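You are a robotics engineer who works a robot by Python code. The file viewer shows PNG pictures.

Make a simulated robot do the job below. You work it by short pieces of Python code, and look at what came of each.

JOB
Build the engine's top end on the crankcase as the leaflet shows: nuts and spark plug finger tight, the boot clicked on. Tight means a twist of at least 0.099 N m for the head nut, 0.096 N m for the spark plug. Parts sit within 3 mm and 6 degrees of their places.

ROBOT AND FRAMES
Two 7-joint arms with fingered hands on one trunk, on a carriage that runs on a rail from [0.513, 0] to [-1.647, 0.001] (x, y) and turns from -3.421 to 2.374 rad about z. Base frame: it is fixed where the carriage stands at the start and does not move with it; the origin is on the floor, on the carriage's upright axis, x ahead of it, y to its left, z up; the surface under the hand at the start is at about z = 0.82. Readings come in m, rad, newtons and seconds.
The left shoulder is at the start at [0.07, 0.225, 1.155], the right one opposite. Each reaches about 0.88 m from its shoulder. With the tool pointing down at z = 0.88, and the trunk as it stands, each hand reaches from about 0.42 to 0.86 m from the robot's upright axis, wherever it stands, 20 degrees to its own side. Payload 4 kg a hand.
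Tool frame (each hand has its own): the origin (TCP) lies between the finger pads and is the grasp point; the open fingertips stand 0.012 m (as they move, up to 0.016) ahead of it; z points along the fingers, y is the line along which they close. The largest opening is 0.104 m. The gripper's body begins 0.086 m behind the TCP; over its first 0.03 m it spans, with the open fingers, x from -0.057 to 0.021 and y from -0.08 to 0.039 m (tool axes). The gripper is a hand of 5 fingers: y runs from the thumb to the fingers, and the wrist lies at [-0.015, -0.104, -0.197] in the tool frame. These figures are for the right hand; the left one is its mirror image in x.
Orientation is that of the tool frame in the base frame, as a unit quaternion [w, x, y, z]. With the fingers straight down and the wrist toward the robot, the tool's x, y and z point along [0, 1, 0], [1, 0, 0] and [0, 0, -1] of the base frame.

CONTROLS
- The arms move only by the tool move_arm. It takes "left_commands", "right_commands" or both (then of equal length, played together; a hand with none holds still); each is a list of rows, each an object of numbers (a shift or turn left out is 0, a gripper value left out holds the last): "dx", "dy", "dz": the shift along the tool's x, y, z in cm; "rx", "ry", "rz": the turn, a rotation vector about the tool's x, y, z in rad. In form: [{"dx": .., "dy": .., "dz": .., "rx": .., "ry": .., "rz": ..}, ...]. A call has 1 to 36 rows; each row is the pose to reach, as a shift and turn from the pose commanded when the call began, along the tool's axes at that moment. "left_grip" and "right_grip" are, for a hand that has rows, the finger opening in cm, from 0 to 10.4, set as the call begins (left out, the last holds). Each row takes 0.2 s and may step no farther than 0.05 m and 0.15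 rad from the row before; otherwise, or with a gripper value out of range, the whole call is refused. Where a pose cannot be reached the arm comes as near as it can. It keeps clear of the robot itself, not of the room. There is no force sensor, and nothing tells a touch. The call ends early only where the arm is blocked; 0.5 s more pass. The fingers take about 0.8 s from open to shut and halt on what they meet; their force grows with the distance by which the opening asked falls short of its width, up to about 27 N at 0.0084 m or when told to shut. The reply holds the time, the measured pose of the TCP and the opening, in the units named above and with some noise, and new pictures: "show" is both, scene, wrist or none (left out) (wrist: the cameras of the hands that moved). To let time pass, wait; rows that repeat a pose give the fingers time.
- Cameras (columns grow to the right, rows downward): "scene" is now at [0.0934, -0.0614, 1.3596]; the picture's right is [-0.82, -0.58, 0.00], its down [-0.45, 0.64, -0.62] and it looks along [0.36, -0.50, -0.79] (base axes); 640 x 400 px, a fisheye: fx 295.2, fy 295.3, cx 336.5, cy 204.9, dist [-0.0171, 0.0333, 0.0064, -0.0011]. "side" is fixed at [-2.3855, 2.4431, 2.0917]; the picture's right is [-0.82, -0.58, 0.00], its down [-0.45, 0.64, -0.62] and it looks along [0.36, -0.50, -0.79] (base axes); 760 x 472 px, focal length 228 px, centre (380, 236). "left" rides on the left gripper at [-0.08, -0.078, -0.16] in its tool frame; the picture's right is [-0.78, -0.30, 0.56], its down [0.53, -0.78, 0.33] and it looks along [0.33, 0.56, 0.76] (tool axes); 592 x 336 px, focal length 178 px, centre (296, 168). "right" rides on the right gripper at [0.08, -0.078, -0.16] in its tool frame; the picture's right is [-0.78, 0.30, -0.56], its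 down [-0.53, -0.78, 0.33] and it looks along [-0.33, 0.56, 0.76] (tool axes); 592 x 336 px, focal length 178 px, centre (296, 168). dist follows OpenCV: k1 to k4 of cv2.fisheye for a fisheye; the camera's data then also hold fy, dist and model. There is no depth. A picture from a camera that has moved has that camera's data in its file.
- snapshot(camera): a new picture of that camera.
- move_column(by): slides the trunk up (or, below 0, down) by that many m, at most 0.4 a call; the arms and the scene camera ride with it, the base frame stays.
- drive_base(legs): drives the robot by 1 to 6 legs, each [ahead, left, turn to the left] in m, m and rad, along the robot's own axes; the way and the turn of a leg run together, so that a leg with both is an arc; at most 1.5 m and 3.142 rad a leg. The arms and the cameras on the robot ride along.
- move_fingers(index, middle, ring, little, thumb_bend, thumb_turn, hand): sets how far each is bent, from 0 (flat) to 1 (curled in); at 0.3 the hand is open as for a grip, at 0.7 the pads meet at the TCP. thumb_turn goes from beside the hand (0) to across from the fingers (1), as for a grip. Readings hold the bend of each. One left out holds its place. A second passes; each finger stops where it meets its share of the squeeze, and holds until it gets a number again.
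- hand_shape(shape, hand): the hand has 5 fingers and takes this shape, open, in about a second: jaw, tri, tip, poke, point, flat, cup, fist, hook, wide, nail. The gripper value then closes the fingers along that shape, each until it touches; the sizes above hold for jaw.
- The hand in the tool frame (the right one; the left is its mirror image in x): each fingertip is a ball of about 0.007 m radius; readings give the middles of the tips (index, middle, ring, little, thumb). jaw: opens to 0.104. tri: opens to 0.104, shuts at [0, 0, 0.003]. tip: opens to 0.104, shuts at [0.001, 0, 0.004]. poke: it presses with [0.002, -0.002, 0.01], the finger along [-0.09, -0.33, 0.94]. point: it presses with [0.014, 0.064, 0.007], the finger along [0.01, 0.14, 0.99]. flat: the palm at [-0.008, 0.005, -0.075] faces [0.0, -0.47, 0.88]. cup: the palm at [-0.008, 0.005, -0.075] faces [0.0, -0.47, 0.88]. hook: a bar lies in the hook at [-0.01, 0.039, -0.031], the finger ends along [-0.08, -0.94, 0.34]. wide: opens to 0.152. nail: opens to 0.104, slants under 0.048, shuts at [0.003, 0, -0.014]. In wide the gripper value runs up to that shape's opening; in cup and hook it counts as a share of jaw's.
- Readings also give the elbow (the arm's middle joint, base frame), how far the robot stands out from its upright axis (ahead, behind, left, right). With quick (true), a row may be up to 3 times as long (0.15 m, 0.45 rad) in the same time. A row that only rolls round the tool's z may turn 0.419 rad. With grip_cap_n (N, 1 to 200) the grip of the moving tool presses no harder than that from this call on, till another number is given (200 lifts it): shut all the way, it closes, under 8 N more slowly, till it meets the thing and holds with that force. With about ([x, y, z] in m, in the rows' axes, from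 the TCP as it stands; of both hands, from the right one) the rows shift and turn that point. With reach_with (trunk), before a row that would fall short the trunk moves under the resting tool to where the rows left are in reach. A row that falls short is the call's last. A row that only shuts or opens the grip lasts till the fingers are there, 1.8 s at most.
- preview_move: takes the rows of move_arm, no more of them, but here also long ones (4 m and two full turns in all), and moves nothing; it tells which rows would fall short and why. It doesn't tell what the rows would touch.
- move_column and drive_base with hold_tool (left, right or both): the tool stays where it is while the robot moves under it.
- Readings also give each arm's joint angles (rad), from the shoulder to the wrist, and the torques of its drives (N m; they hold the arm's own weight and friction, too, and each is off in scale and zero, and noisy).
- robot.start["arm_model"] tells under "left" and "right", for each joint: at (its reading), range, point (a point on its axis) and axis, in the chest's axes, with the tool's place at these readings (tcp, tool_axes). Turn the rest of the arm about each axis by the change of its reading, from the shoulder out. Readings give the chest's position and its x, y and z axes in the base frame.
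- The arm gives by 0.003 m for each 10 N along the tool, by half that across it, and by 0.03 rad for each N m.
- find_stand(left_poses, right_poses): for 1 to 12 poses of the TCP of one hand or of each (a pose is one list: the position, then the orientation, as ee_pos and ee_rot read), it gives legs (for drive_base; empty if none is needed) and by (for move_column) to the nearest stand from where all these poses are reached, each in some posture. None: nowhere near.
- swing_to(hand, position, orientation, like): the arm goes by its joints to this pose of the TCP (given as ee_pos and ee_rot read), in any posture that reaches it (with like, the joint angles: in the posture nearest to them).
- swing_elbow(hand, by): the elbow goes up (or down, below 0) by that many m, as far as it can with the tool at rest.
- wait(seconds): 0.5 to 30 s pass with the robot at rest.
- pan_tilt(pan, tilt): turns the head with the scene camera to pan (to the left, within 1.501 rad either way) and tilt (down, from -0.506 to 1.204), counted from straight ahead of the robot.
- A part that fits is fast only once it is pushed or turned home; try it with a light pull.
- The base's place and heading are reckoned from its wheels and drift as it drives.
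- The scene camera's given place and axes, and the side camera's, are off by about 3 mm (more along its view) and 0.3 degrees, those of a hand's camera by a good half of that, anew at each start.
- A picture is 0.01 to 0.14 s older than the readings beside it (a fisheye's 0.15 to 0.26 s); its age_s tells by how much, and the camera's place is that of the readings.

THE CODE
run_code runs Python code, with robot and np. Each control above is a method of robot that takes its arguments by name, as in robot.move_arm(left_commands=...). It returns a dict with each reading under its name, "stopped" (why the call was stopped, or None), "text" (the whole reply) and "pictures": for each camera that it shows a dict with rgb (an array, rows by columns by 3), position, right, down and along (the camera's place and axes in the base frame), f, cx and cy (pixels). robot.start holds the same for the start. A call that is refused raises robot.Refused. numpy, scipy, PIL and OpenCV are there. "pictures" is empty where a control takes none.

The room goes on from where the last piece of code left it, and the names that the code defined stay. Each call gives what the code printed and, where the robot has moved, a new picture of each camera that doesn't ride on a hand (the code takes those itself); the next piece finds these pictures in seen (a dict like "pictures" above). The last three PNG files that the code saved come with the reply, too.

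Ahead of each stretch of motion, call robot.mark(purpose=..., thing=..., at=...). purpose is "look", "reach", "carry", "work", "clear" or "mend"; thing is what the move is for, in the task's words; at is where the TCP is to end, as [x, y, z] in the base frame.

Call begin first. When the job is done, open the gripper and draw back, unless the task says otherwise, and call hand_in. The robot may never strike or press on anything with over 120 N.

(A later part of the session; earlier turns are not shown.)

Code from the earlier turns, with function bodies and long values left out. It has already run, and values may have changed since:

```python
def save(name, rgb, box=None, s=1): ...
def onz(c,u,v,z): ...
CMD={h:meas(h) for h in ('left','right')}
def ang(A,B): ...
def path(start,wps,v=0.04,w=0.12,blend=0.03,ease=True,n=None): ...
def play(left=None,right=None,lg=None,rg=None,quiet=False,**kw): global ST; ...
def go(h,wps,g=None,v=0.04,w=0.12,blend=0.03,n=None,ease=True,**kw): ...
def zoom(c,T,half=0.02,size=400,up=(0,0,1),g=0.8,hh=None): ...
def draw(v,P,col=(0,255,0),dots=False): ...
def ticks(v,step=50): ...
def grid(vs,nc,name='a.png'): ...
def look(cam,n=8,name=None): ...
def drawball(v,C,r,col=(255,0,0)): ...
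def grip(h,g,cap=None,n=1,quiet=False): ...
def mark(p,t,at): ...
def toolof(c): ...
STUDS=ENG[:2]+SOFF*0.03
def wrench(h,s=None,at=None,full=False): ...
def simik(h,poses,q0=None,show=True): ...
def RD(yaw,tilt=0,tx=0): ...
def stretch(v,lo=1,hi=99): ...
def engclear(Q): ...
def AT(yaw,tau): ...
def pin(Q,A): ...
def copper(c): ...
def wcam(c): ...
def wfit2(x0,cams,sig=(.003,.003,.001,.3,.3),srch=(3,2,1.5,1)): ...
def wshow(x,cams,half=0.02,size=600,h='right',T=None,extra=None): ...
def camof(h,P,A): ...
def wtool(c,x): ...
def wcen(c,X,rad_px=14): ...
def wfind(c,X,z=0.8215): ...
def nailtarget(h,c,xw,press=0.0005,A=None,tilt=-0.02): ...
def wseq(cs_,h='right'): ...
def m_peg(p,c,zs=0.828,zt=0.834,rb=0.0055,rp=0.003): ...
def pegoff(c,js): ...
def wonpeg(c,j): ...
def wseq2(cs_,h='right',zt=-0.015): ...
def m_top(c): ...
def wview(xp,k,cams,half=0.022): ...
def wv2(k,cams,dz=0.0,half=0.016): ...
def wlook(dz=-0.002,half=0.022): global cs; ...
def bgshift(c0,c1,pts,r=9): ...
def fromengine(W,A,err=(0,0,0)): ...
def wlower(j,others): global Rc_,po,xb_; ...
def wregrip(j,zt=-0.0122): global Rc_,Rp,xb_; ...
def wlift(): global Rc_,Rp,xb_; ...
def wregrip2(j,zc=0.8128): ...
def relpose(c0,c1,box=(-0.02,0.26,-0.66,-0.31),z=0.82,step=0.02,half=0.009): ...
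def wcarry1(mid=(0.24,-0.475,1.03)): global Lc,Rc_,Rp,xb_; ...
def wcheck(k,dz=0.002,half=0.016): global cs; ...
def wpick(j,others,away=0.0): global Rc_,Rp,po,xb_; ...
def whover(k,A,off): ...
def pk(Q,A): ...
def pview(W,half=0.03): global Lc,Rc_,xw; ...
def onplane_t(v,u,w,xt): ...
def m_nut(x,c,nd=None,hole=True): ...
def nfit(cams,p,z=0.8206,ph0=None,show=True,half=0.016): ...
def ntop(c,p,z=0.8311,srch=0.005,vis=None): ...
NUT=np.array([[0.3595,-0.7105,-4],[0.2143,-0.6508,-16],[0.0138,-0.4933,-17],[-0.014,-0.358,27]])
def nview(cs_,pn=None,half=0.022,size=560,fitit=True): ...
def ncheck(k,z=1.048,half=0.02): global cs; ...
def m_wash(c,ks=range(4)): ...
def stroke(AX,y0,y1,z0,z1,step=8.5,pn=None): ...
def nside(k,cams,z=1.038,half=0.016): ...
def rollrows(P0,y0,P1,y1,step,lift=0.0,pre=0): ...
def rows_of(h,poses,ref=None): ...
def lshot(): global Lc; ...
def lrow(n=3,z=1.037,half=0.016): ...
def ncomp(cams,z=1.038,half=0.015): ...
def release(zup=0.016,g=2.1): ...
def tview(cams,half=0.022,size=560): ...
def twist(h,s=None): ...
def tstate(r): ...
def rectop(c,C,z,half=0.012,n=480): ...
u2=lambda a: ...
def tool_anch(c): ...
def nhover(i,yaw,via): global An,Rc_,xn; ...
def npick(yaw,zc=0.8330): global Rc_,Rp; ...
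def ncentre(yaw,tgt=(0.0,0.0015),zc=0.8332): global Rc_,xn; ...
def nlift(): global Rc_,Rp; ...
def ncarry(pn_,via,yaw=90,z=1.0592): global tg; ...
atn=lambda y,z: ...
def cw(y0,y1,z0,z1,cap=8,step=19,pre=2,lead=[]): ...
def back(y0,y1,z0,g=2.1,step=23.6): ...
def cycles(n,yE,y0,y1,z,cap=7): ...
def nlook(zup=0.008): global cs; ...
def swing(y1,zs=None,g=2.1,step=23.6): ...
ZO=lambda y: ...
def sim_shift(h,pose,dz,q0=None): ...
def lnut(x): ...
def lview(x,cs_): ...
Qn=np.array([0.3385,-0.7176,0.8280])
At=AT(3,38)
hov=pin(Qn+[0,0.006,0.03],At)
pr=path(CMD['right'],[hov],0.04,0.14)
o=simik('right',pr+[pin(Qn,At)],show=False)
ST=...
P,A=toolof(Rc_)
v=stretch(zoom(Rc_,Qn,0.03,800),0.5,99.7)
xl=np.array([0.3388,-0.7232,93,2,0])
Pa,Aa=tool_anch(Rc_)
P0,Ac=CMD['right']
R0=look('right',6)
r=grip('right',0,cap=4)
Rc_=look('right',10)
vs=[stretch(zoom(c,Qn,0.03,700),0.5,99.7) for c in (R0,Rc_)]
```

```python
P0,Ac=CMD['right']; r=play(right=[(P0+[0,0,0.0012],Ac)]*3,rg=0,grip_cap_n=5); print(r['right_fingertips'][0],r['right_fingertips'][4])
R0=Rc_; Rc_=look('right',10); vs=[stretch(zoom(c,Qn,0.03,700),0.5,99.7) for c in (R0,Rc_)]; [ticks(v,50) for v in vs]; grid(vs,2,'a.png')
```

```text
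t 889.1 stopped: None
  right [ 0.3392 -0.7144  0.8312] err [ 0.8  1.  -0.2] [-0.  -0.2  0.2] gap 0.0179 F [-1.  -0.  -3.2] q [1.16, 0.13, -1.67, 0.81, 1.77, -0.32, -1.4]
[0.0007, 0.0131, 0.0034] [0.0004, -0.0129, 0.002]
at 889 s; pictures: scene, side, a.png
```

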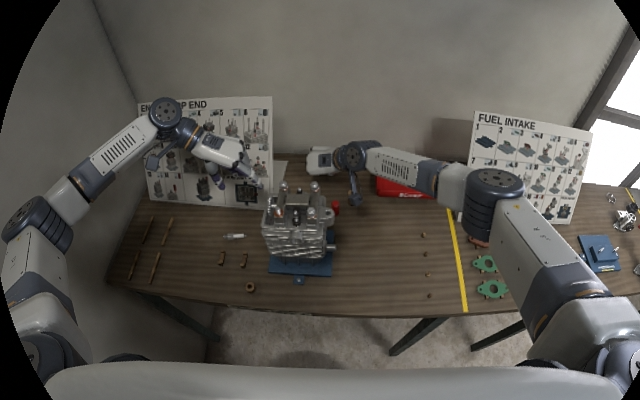

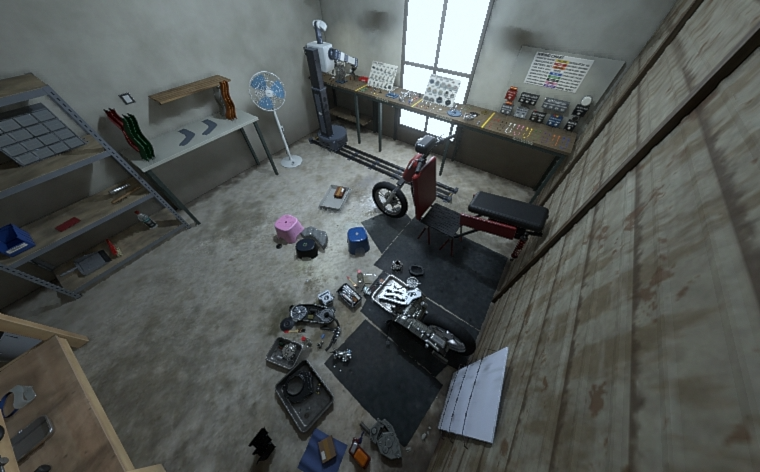

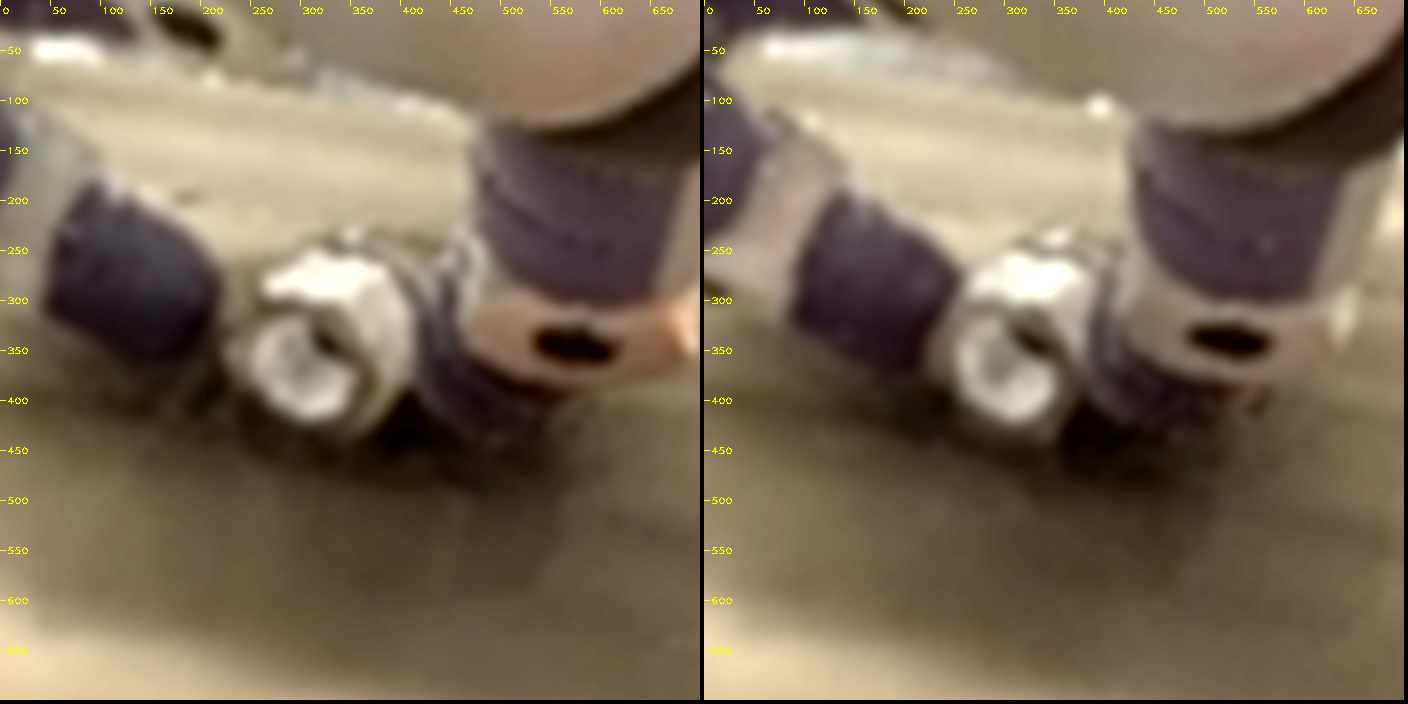

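```python
P0,Ac=CMD['right']; Q0=P0+Ac@np.array([0,0,0.003]); print(Q0)
Q1=np.array([0.318,-0.700,0.8305]); n=13; w=np.ones(n); w[0]=w[-1]=0.5; us=np.cumsum(w)/w.sum()
pr=[(P0+[0,0,0.004],Ac)]
for u in us:
    A=AT(3-73*u,38-70*u); Q=Q0+(Q1-Q0)*u**1.5+[0,0,0.006+0.004*np.sin(np.pi*u)]; pr.append((Q-A@np.array([0,0,0.003]),A))
pr+=[(pr[-1][0]-[0,0,0.004],A),(pr[-1][0]-[0,0,0.006],A)]
o=simik('right',pr,show=False); print(o[:,:7].round(2)[::2]); print(max(ang(a[1],b[1]) for a,b in zip(pr[:-1],pr[1:])))
cams=np.array([P+A@[0.08,-0.078,-0.16] for P,A in pr]); print(min(engclear(c_) for c_ in cams))
```

```text
[ 0.3385 -0.7173  0.829 ]
[[ 1.18  0.14 -1.7   0.83  1.75 -0.32 -1.35]
 [ 1.25  0.09 -1.8   0.78  1.72 -0.37 -1.01]
 [ 1.27  0.02 -1.8   0.67  1.78 -0.5  -0.78]
 [ 1.26 -0.02 -1.76  0.53  1.86 -0.6  -0.64]
 [ 1.24 -0.03 -1.71  0.46  1.94 -0.65 -0.5 ]
 [ 1.22  0.04 -1.68  0.51  2.   -0.62 -0.29]
 [ 1.18  0.15 -1.66  0.66  2.04 -0.5  -0.07]
 [ 1.16  0.17 -1.65  0.68  2.05 -0.46 -0.03]]
0.1470668992036365
0.062043387772258075
at 889 s; pictures: none, as the robot has not moved
```

```python
Q1=np.array([0.312,-0.697,0.8305]); n=14; w=np.ones(n); w[0]=w[-1]=0.5; us=np.cumsum(w)/w.sum()
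pr=[(P0+[0,0,0.004],Ac)]
for u in us:
    A=AT(3-73*u,38-70*u); Q=Q0+(Q1-Q0)*u+[0,0,0.006+0.004*np.sin(np.pi*u)]; pr.append((Q-A@np.array([0,0,0.003]),A))
pr+=[(pr[-1][0]-[0,0,0.003],A),(pr[-1][0]-[0,0,0.005],A)]
o=simik('right',pr,show=False); print(o[:,3].min(),min(engclear(P+A@[0.08,-0.078,-0.16]) for P,A in pr))
mark('mend','head nut',pr[-1][0]); r=play(right=pr,grip_cap_n=4); print(r['right_fingertips'][0],r['right_fingertips'][4])
Rc_=look('right',10); v=stretch(zoom(Rc_,Q1,0.03,700),0.5,99.7); ticks(v,50); save('a.png',v['rgb'])
```

```text
0.5462120860183741 0.06064507536291247
t 893.0 stopped: None
  right [ 0.3112 -0.698   0.8333] err [ 0.7 -0.5 -0.7] [-0.  -0.2 -0.3] gap 0.0001 F [-0.2  0.2 -1.3] q [1.18, 0.19, -1.7, 0.72, 2.1, -0.43, -0.04]
[0.0008, 0.0062, 0.0045] [0.0002, -0.0049, 0.0029]
at 893 s; pictures: scene, side, a.png
```

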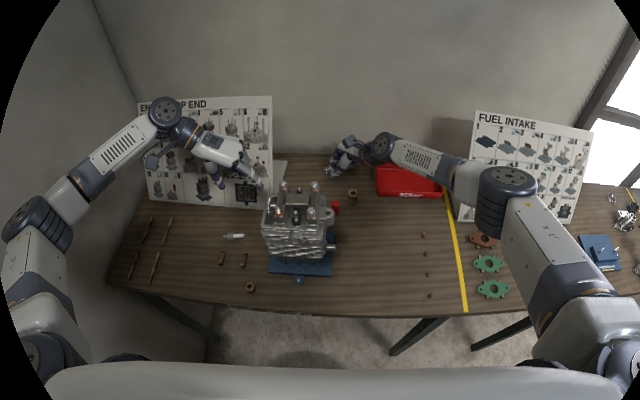

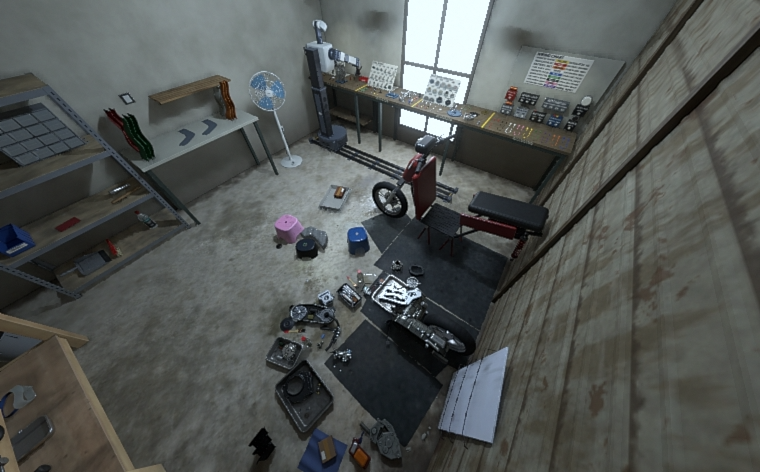

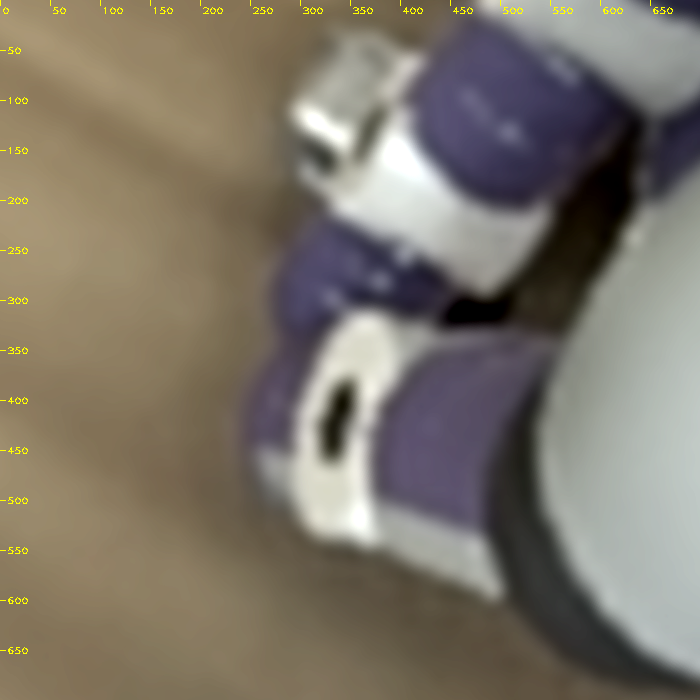

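```python
X=onz(v,345,115,0.8275); print(X)
S=look('scene',10)
vs=[stretch(zoom(Rc_,X,0.02,600),0.5,99.7),stretch(zoom(S,X,0.04,600),0.5,99.7)]; [ticks(v_,50) for v_ in vs]; print(vs[0]['right'],vs[0]['along']); grid(vs,2,'a.png')
```

```text
[ 0.3261 -0.7174  0.8275]
[-0.8305 -0.557   0.    ] [ 0.2772 -0.4133 -0.8674]
at 893 s; pictures: a.png
```

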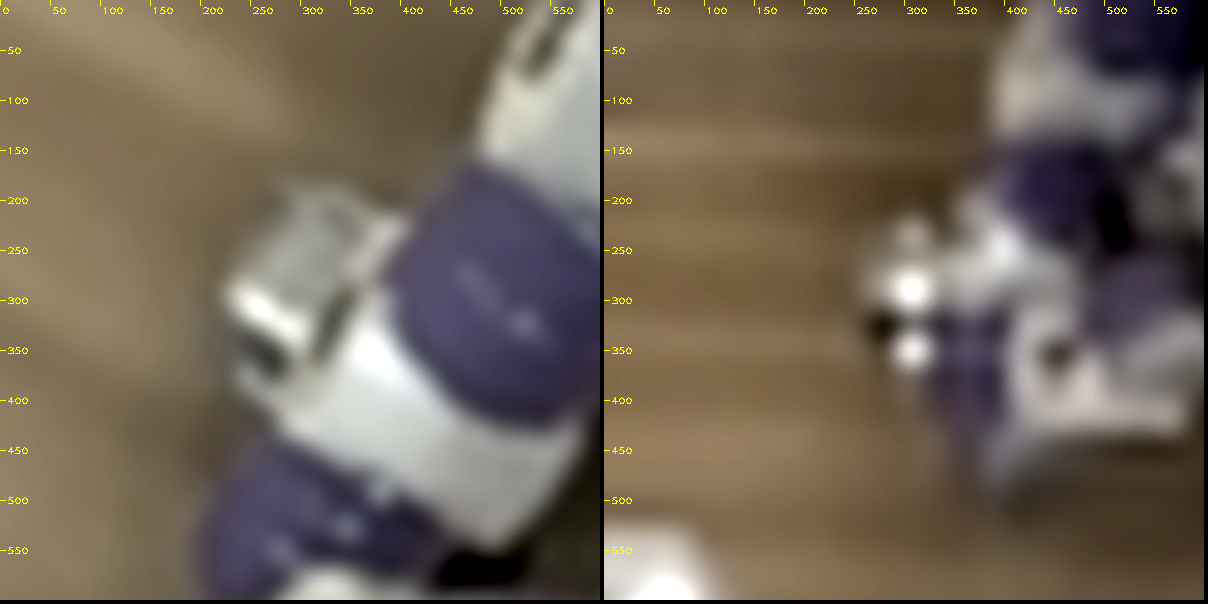

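```python
P0,Ac=CMD['right']; At=AT(3,25); Qs=np.array([0.3255,-0.698,0.832])
wps=[(P0+[-0.002,0.004,0.016],Ac),pin([0.322,-0.694,0.846],AT(-20,8)),pin(Qs,At)]
pr=path(CMD['right'],wps,0.04,0.14,0.01); o=simik('right',pr+[pin(Qs+[0,-0.025,0.01],At)],show=False); print(len(pr),o[:,:7].min(0).round(2),o[:,:7].max(0).round(2),min(engclear(P+A@[0.08,-0.078,-0.16]) for P,A in pr))
mark('mend','head nut',pr[-1][0]); r=play(right=pr); print(r['right_fingertips'][0],r['right_fingertips'][4])
R0=Rc_; Rc_=look('right',10); xl=np.array([0.3262,-0.7225,91,2,0]); lview(xl,[R0,Rc_])
```

```text
13 [ 1.19  0.05 -1.76  0.58  1.87 -0.65 -1.54] [ 1.28  0.24 -1.56  0.82  2.07 -0.41  0.05] 0.07030053683883687
t 896.1 stopped: None
  right [ 0.3255 -0.6964  0.8339] err [ 0.1  0.1 -1.3] [-0.   0.2  0.3] gap 0.0001 F [-0.5  0.6 -0.1] q [1.19, 0.13, -1.61, 0.77, 1.87, -0.58, -1.39]
[0.0008, 0.0062, 0.0045] [0.0002, -0.0049, 0.0029]
at 896 s; pictures: scene, side, a.png
```

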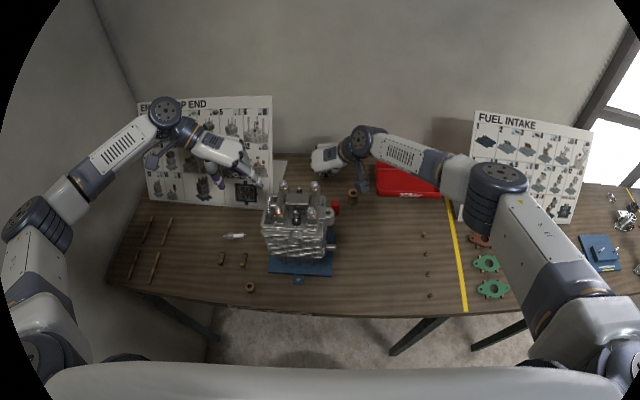

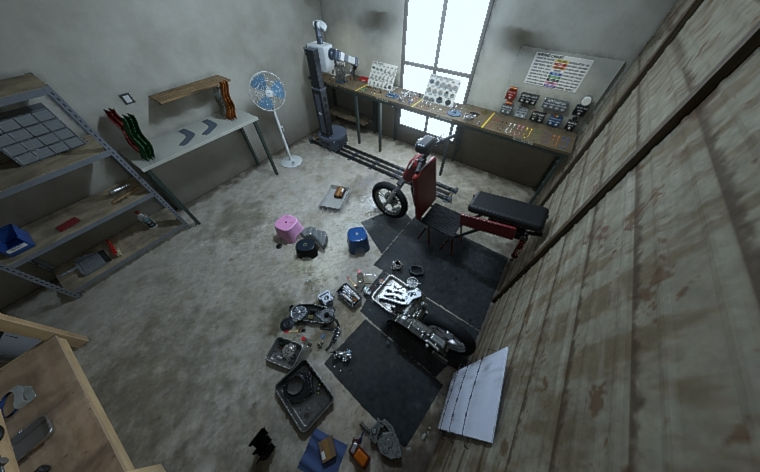

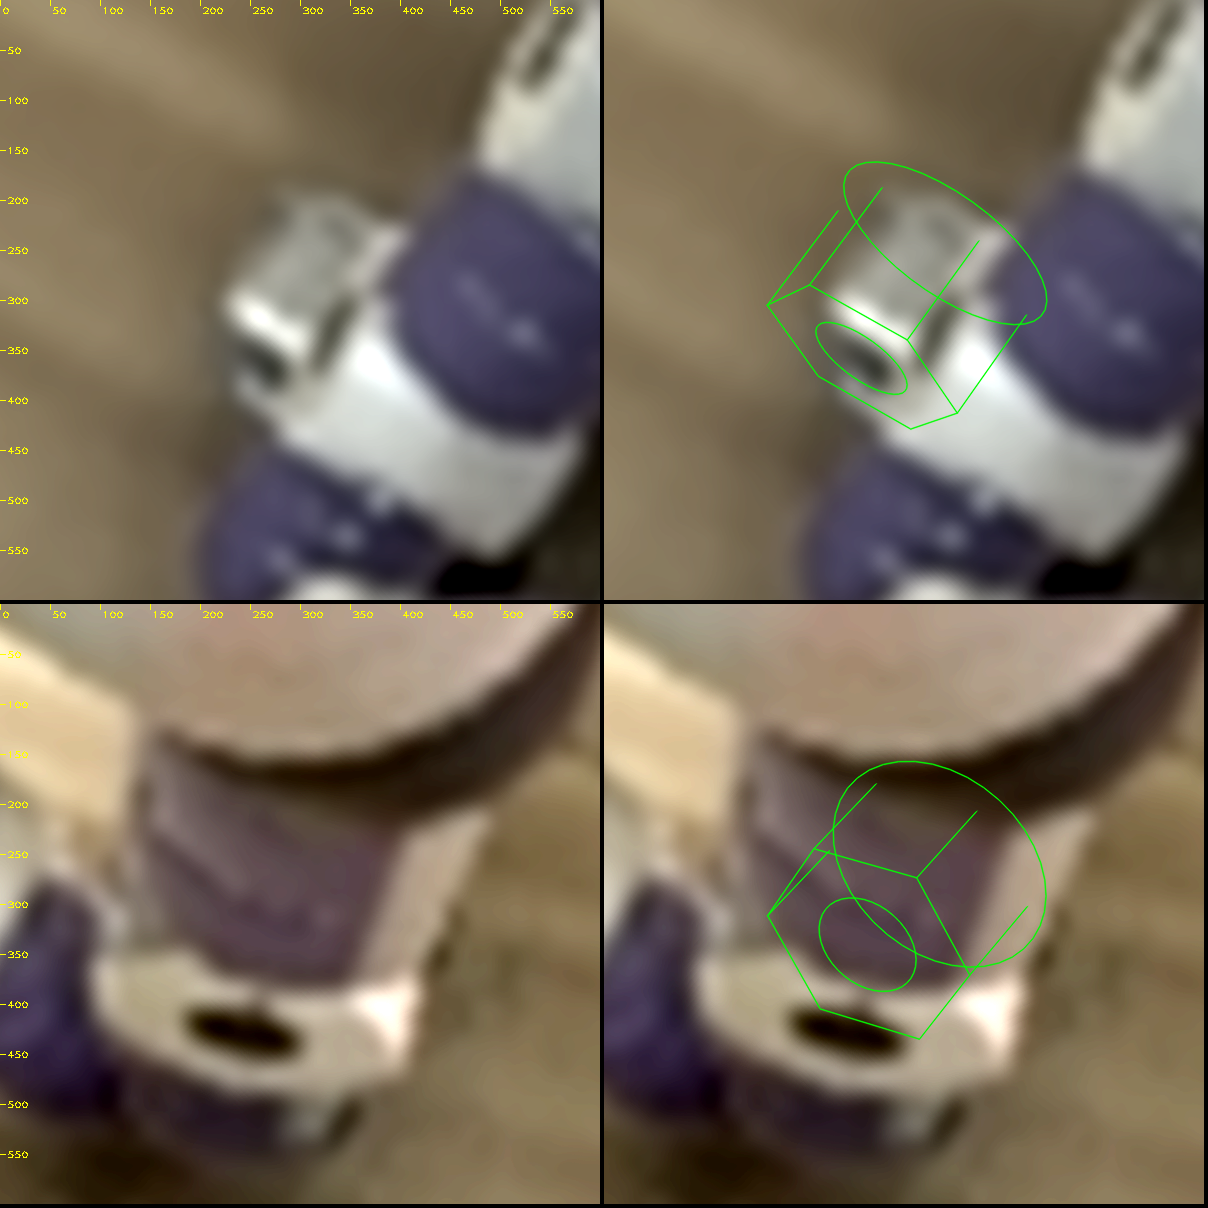

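```python
P0,Ac=CMD['right']; pr=[(P0+[-0.0006,-0.004,0],Ac)]+[(P0+[-0.0006,-0.004-s,0.56*s],Ac) for s in (0.003,0.006,0.009,0.012,0.0145,0.0165)]
pr+=[(pr[-1][0]+[0,0.002,0.008],Ac),(pr[-1][0]+[0,0.004,0.02],Ac)]
mark('mend','head nut',pr[6][0]); r=play(right=pr)
Rc_=look('right',10); S=look('scene',8); X=np.array([0.325,-0.725,0.826])
vs=[stretch(zoom(Rc_,X,0.03,600),0.5,99.7),stretch(zoom(S,X,0.04,600),0.5,99.7)]; [ticks(v_,50) for v_ in vs]; grid(vs,2,'a.png')
```

```text
t 898.4 stopped: None
  right [ 0.326  -0.7138  0.8638] err [ 1.2 -0.8 -0.6] [0.1 0.1 0.2] gap 0.0001 F [-1.   0.6  0.8] q [1.24, 0.11, -1.62, 0.72, 1.92, -0.63, -1.41]
at 898 s; pictures: scene, side, a.png
```

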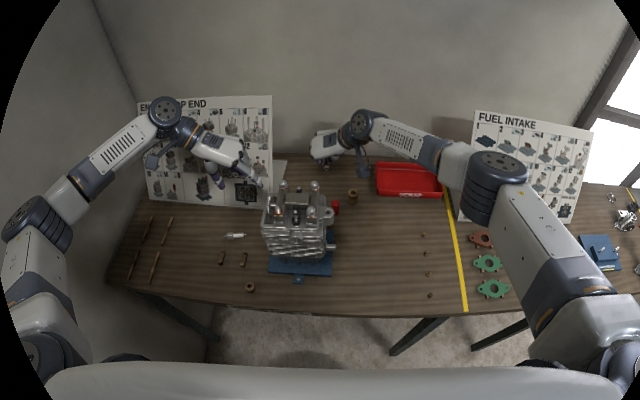

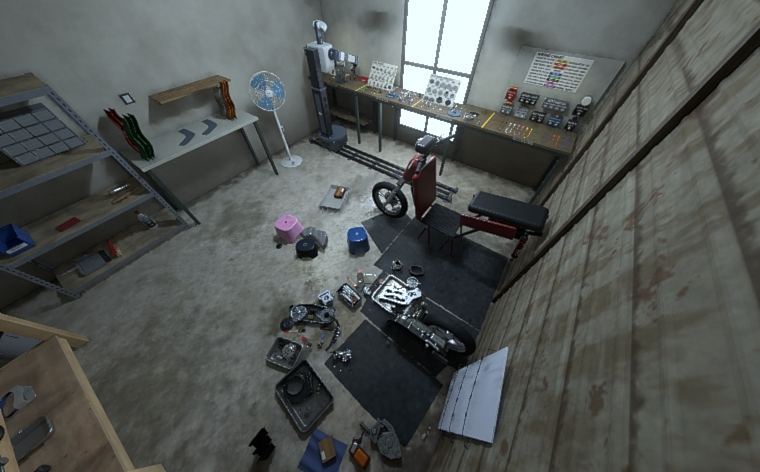

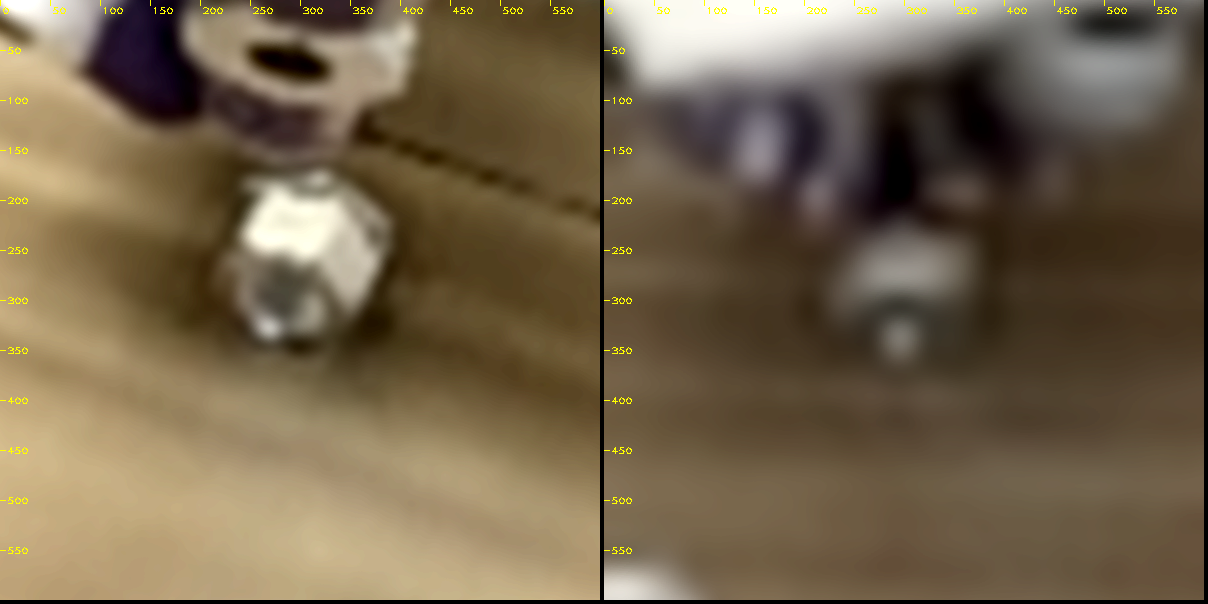

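```python
xl=np.array([0.3255,-0.7325,100,5,0]); lview(xl,[Rc_]); import shutil; shutil.copy('a.png','b.png')
v=stretch(zoom(Rc_,[0.33,-0.76,0.82],0.10,800),0.5,99.7)
for yy in (-0.74,-0.76,-0.78,-0.80,-0.82): draw(v,np.array([[0.25,yy,0.8206],[0.42,yy,0.8206]]))
save('a.png',v['rgb'])
```

```text
at 898 s; pictures: b.png, a.png
```

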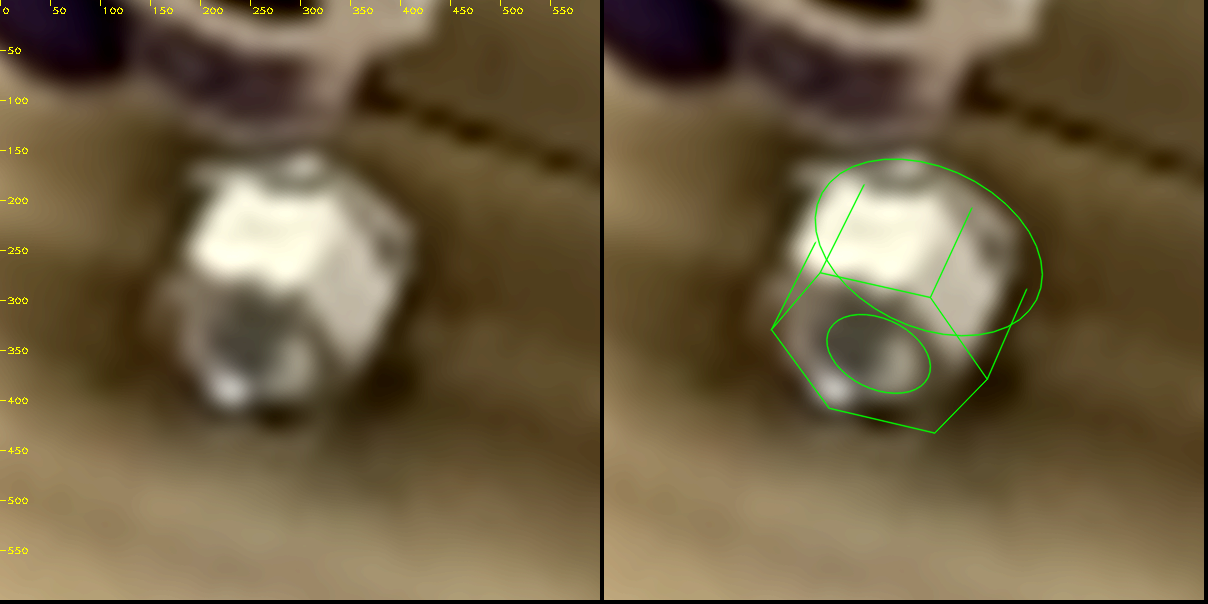

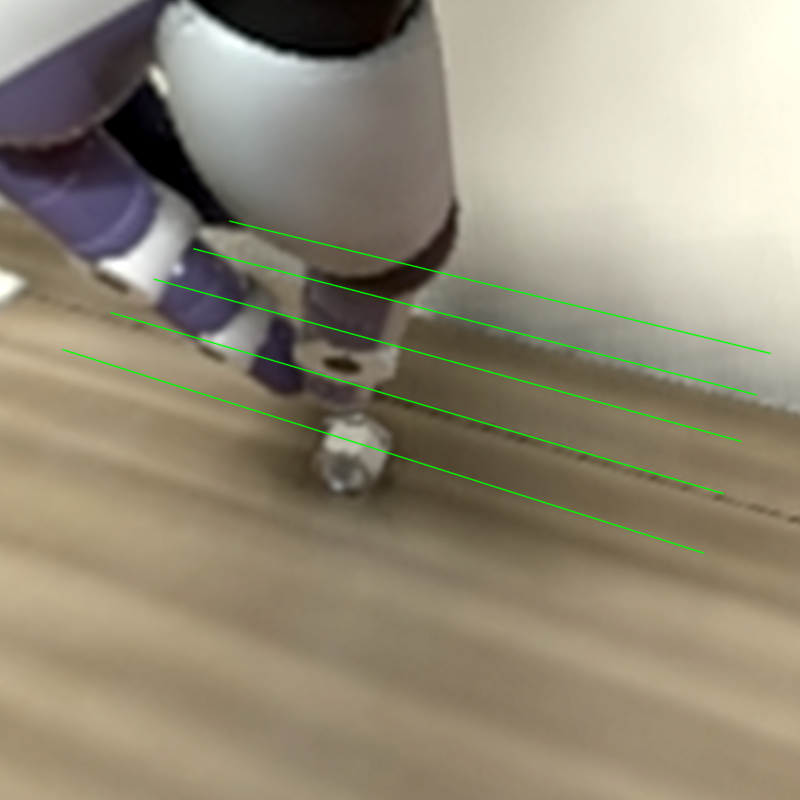

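```python
At=AT(10,25); TM=np.array([0.0005,0.0006,0.0037]); pq=lambda Q:(np.asarray(Q)-At@TM,At)
off=np.array([0.0008,-0.0003,-0.0008])  # measured minus commanded here
Qc=np.array([0.3275,-0.7322,0.8425])-off
pr=path(CMD['right'],[pq(Qc+[0,0,0.008])],0.012,0.05,n=3)+[pq(Qc+[0,0,0.003]),pq(Qc)]
mark('mend','head nut',pr[-1][0]); r=play(right=pr); print(r['right_fingertips'][0],r['right_fingertips'][4])
Rc_=look('right',10); P,A=toolof(Rc_); print(P+A@TM); v=stretch(zoom(Rc_,[0.3275,-0.728,0.833],0.025,700),0.5,99.7); ticks(v,50); save('a.png',v['rgb'])
```

```text
t 900.7 stopped: None
  right [ 0.3263 -0.7289  0.8459] err [ 0.4  2.  -1. ] [-0.   0.2  0.3] gap 0.0001 F [-0.6  0.4  0.1] q [1.22, -0.16, -1.67, 0.12, 2.35, -0.87, -1.98]
[0.0008, 0.0062, 0.0045] [0.0002, -0.0049, 0.0029]
[ 0.3263 -0.7307  0.8452]
at 901 s; pictures: scene, side, a.png
```

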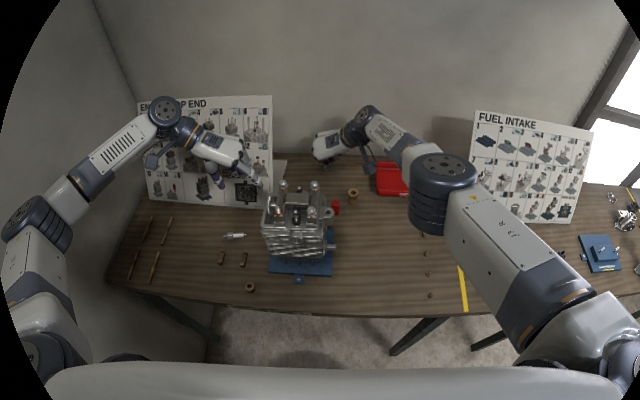

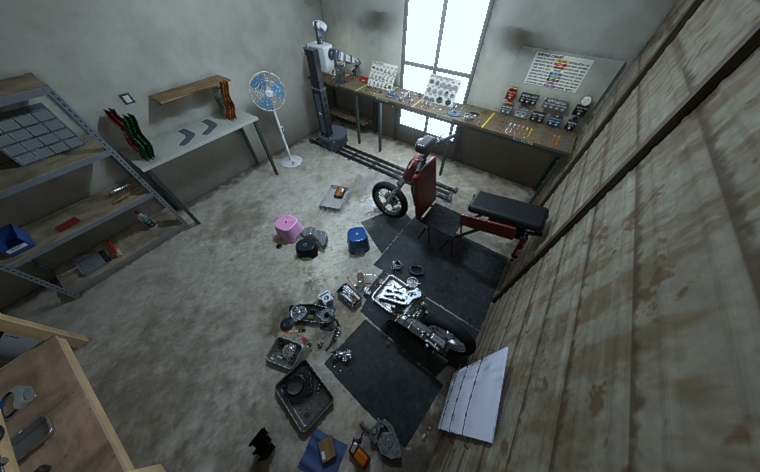

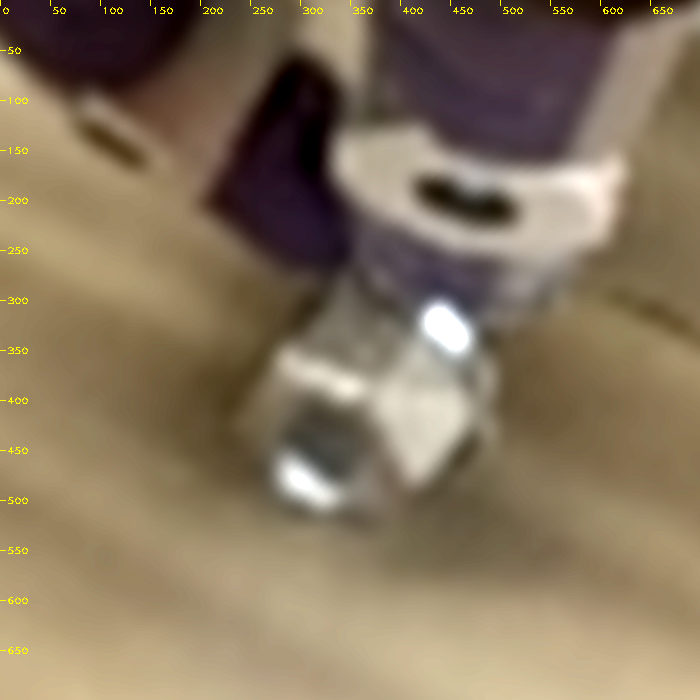

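```python
P0,Ac=CMD['right']; r=play(right=[(P0+[0,0,0.008],Ac)],quiet=True)
ST=robot.move_column(by=-0.07,hold_tool='both'); print(ST['stopped'],ST['chest position'],ST['right_ee_pos'],ST['right_joint angles'],ST['left_ee_pos'],ST['left_joint angles'],ST['right_elbow'] if 'right_elbow' in ST else '')
Rc_=look('right',10); P,A=toolof(Rc_); print(P+A@TM,CMD['right'][0]+At@TM); xl=np.array([0.3276,-0.7327,100,3,0]); lview(xl,[Rc_])
```

```text
None [0.2703, -0.0004, 1.1861] [0.3247, -0.7322, 0.8557] [1.395, 0.068, -1.772, 0.609, 2.286, -0.768, -1.658] [0.5032, -0.5241, 0.9801] [1.262, 0.946, -1.21, 1.508, 2.147, -1.342, -1.234] [0.0557, -0.4102, 1.1248]
[ 0.3257 -0.7337  0.8529] [ 0.3267 -0.7319  0.8513]
at 903 s; pictures: scene, side, a.png
```

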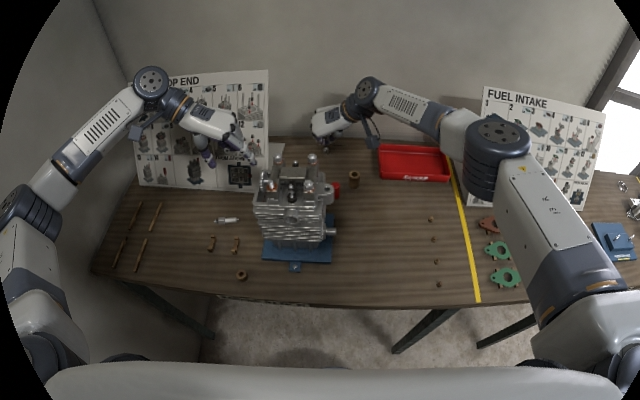

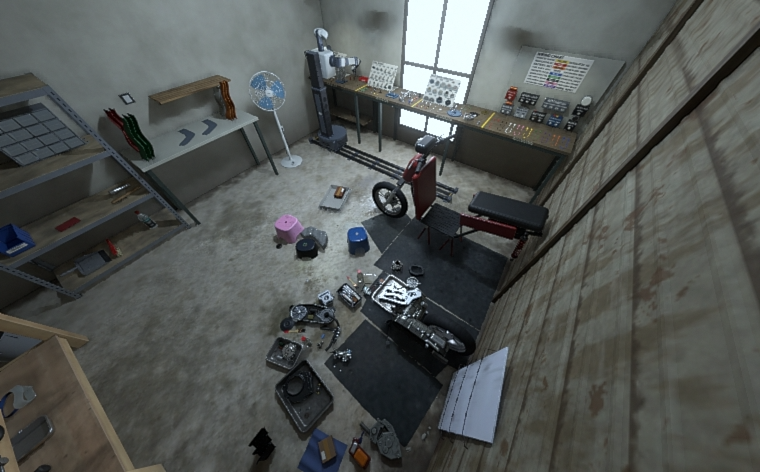

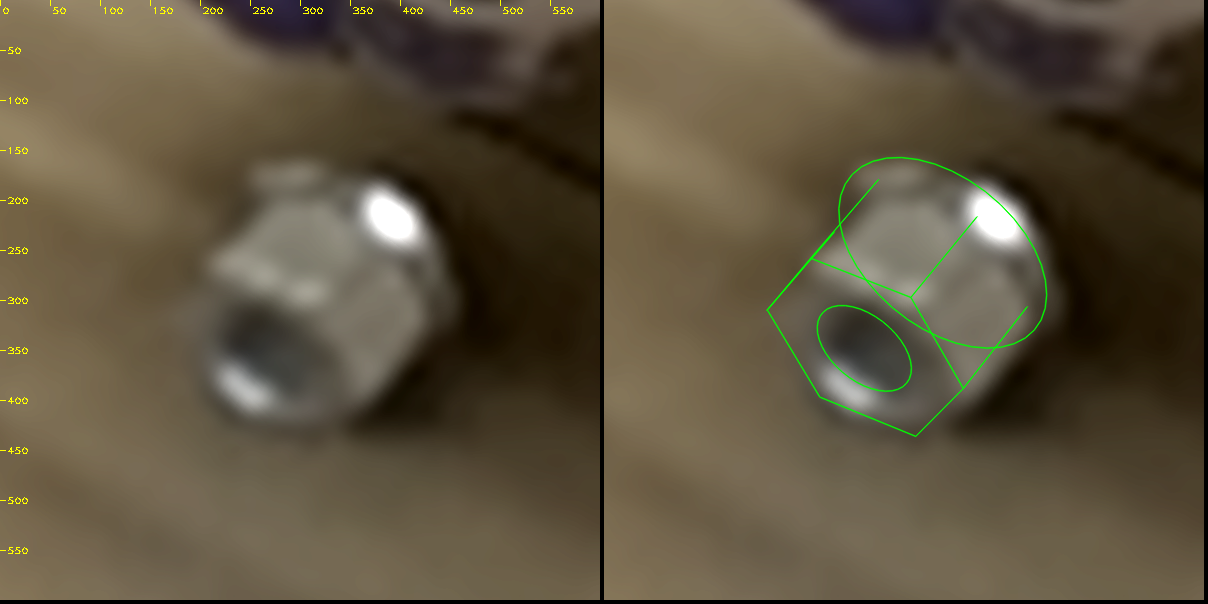

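```python
P0,Ac=CMD['right']; d=np.array([0.3273,-0.7323,0.8425])-(P+A@TM); print(d)
r=play(right=[(P0+d*[1,1,0.5],Ac),(P0+d*[1,1,0.85],Ac),(P0+d,Ac)]); print(r['right_fingertips'][0],r['right_fingertips'][4])
Rc_=look('right',10); P,A=toolof(Rc_); print(P+A@TM); v=stretch(zoom(Rc_,[0.3275,-0.728,0.833],0.025,600),0.5,99.7); ticks(v,50); save('a.png',v['rgb'])
```

```text
[ 0.0016  0.0014 -0.0104]
t 904.1 stopped: None
  right [ 0.3296 -0.7297  0.8432] err [ 2.1 -0.1 -1.2] [0.1 0.1 0.2] gap 0.0001 F [-0.4  0.1 -1.1] q [1.37, 0.05, -1.76, 0.58, 2.28, -0.76, -1.68]
[0.0008, 0.0062, 0.0045] [0.0002, -0.0049, 0.0029]
[ 0.3275 -0.7307  0.8408]
at 904 s; pictures: scene, side, a.png
```

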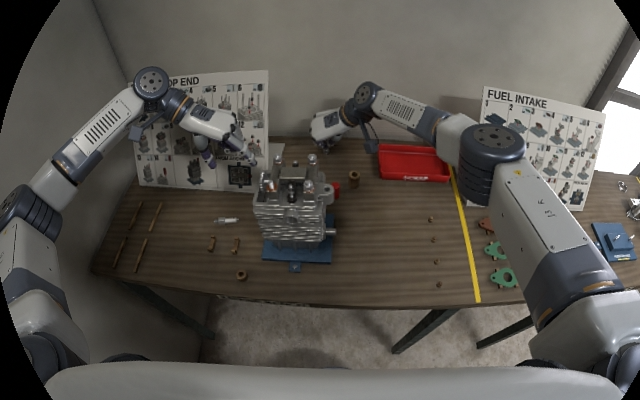

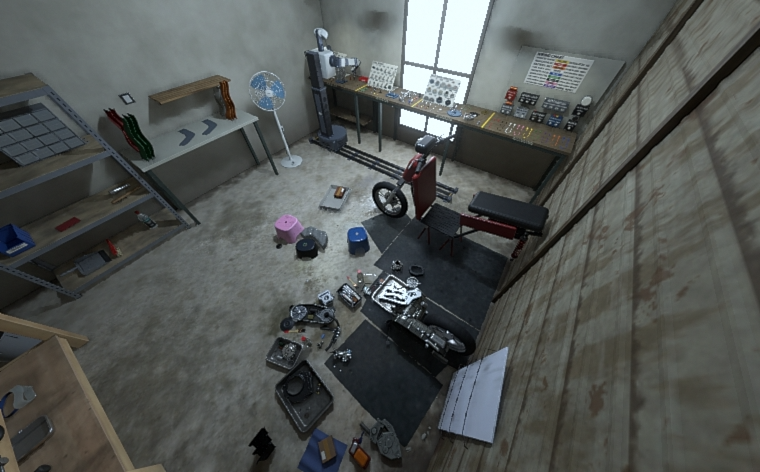

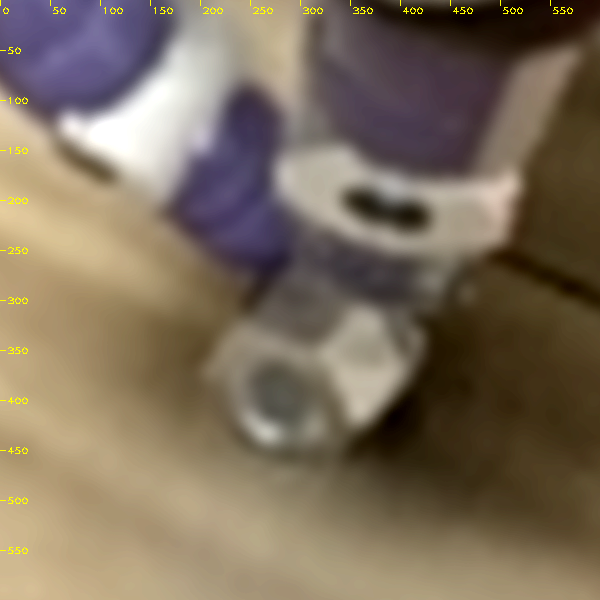

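```python
P0,Ac=CMD['right']; dd=np.array([0.17,-0.985,0])
pr=[(P0+dd*s+[0,0,z_],Ac) for s,z_ in ((0.0015,-0.0008),(0.004,-0.001),(0.007,-0.0013),(0.010,-0.0018),(0.013,-0.0022),(0.0155,-0.001),(0.017,0.004))]
mark('mend','head nut',pr[-2][0]); r=play(right=pr)
Rc_=look('right',10); P,A=toolof(Rc_); print(P+A@TM); v=stretch(zoom(Rc_,[0.3285,-0.735,0.830],0.025,600),0.5,99.7); ticks(v,50); save('a.png',v['rgb'])
```

```text
t 906.0 stopped: None
  right [ 0.3303 -0.747   0.8486] err [-0.1 -0.7  0.2] [0.1 0.1 0.2] gap 0.0001 F [ 0.1 -0.1 -0.5] q [1.35, -0.08, -1.7, 0.3, 2.31, -0.88, -1.81]
[ 0.3301 -0.748   0.845 ]
at 907 s; pictures: scene, side, a.png
```

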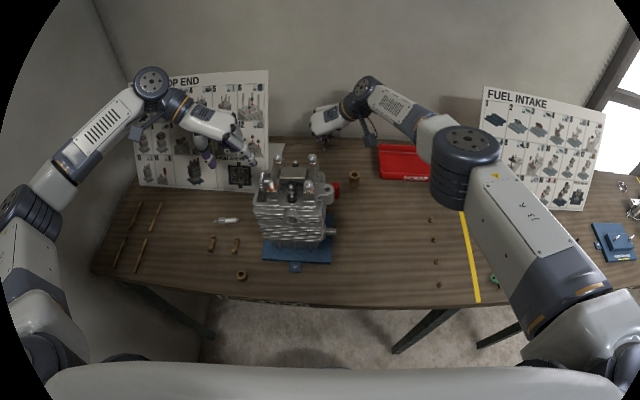

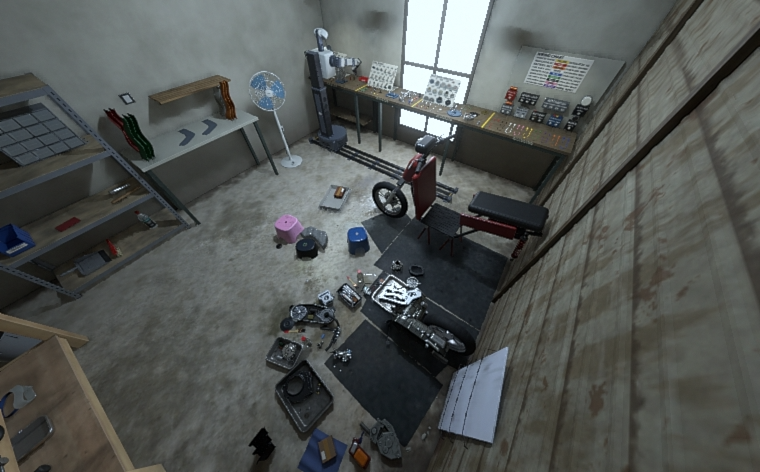

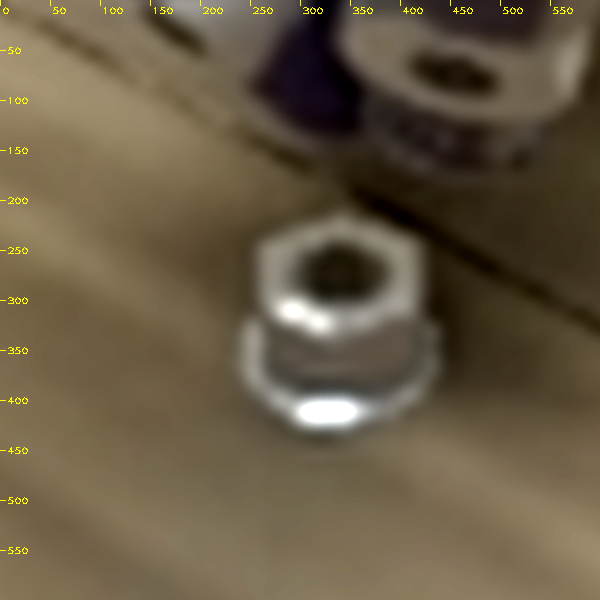

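```python
xn=ntop(Rc_,[0.326,-0.738],0.8308); print(xn,np.degrees(xn[3])); v=stretch(zoom(Rc_,xn[:3]+[0,0,0.005],0.02,500),0.5,99.7); draw(v,m_nut(xn,Rc_)[0],dots=True); grid([v,rectop(Rc_,xn,0.8308,n=500)],2,'a.png')
CMD['right']=(CMD['right'][0],CMD['right'][1])
for yaw in (-50,):
    An=RD(yaw); pr=path(CMD['right'],[(np.array([0.315,-0.70,0.875]),AT(-10,12)),(np.r_[xn[:2],0.85],An),(np.r_[xn[:2],0.833],An)],0.02,0.07); o=simik('right',pr,show=False); print(yaw,o[:,3].min(),o[-1].round(2))
    for y2 in (-50,-20,10,40,70,90):
        pr2=path(pr[-1],[(np.array([0.33,-0.70,0.97]),An),(np.array([0.35,-0.58,1.09]),RD((yaw+y2)/2)),(np.r_[STUDS[0],1.07],RD(y2)),(np.r_[STUDS[0],1.05],RD(y2))],0.02,0.07); o2=simik('right',pr2,q0=o[-1,:7],show=False); print(y2,o2[:,:7].min(0).round(2),o2[-1].round(2))
```

```text
[ 0.3274 -0.739   0.8206  0.1919] 10.993995140897896
-50 0.4378162348509418 [ 1.5  -0.05 -2.24  0.6   2.23 -0.51 -0.18  0.09 -0.41  1.15]
-50 [ 1.54 -0.29 -2.47  0.66  2.19 -0.5  -0.14] [ 2.82 -0.29 -2.47  2.04  2.28 -0.04  0.92  0.16 -0.19  1.49]
-20 [ 1.54 -0.04 -2.34  0.66  2.13 -0.57 -0.14] [ 2.41  0.12 -2.24  1.96  2.13 -0.28  0.26  0.03 -0.32  1.43]
10 [ 1.54 -0.04 -2.34  0.66  2.2  -0.75 -0.51] [ 2.02  0.28 -1.91  1.78  2.28 -0.71 -0.51 -0.02 -0.38  1.32]
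40 [ 1.54 -0.04 -2.34  0.66  2.2  -1.14 -1.09] [ 1.84  0.21 -1.73  1.54  2.4  -1.12 -1.09  0.01 -0.41  1.27]
70 [ 1.54 -0.04 -2.34  0.66  2.2  -1.53 -1.54] [ 1.77  0.05 -1.67  1.3   2.43 -1.51 -1.54  0.06 -0.41  1.25]
90 [ 1.54 -0.07 -2.34  0.66  2.2  -1.75 -1.83] [ 1.76 -0.06 -1.66  1.17  2.41 -1.74 -1.83  0.1  -0.41  1.25]
at 907 s; pictures: a.png
```

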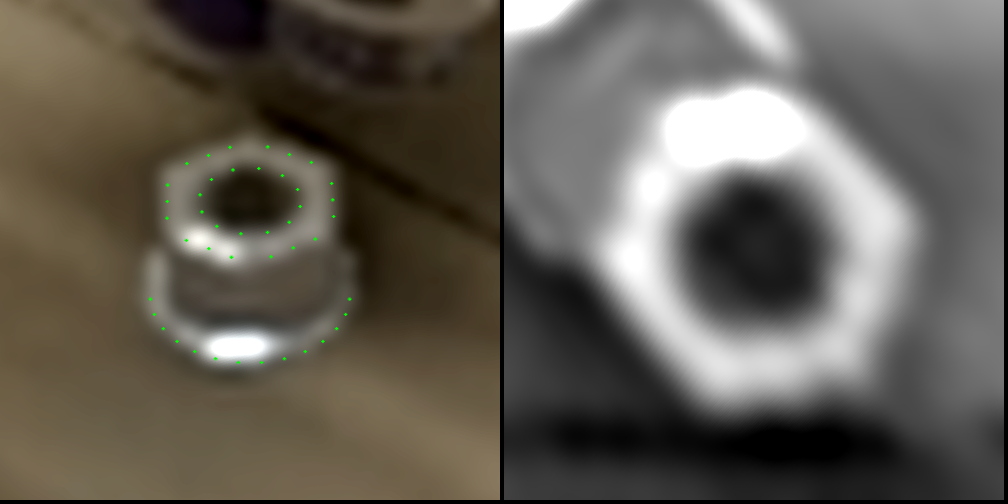

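```python
NUT[0]=[0.3272,-0.7388,9]; An=RD(-81); P0,Ac=CMD['right']
wps=[(P0+[-0.002,0.012,0.012],Ac),(np.array([0.322,-0.715,0.865]),AT(-35,12)),(np.r_[NUT[0,:2]+[0,0.006],0.856],AT(-75,1)),(np.r_[NUT[0,:2],0.847],An)]
pr=path(CMD['right'],wps,0.03,0.14,0.01); o=simik('right',pr+[(pr[-1][0]-[0,0,0.015],An)],show=False); print(len(pr),o[:,:7].min(0).round(2),o[:,:7].max(0).round(2),o[-1].round(2))
mark('reach','head nut',np.r_[NUT[0,:2],0.833]); r=play(right=pr,rg=2.6); print(r['right_fingertips'][0],r['right_fingertips'][4])
Rc_=look('right',10); xn=ntop(Rc_,NUT[0,:2],0.8308); P,A=toolof(Rc_); print(P,xn,np.degrees(xn[3]),(A.T@(xn[:3]-P)*1000).round(1))
v=stretch(zoom(Rc_,xn[:3]+[0,0,0.012],0.035,500),0.5,99.7); draw(v,m_nut(xn,Rc_)[0],dots=True); grid([v,rectop(Rc_,xn,0.8308,n=500)],2,'a.png')
```

```text
14 [ 1.39 -0.3  -2.9   0.56  2.13 -0.79 -1.66] [ 1.76  0.11 -1.74  0.96  2.32 -0.3   0.82] [ 1.67 -0.3  -2.9   0.73  2.31 -0.4   0.82  0.17 -0.4   1.2 ]
t 910.2 stopped: None
  right [ 0.3267 -0.7397  0.8459] err [-0.5 -0.9 -1.1] [-0.1 -0.  -0.2] gap 0.0269 F [-0.2 -0.5 -0.3] q [1.5, -0.05, -2.05, 0.75, 1.31, -0.74, 0.97]
[0.0006, 0.0196, 0.0038] [0.0006, -0.0205, 0.0033]
[ 0.3279 -0.7384  0.8467] [ 0.3274 -0.7372  0.8206  0.1761] 10.088602349386331 [-0.3 -1.3 26.1]
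at 910 s; pictures: scene, side, a.png
```

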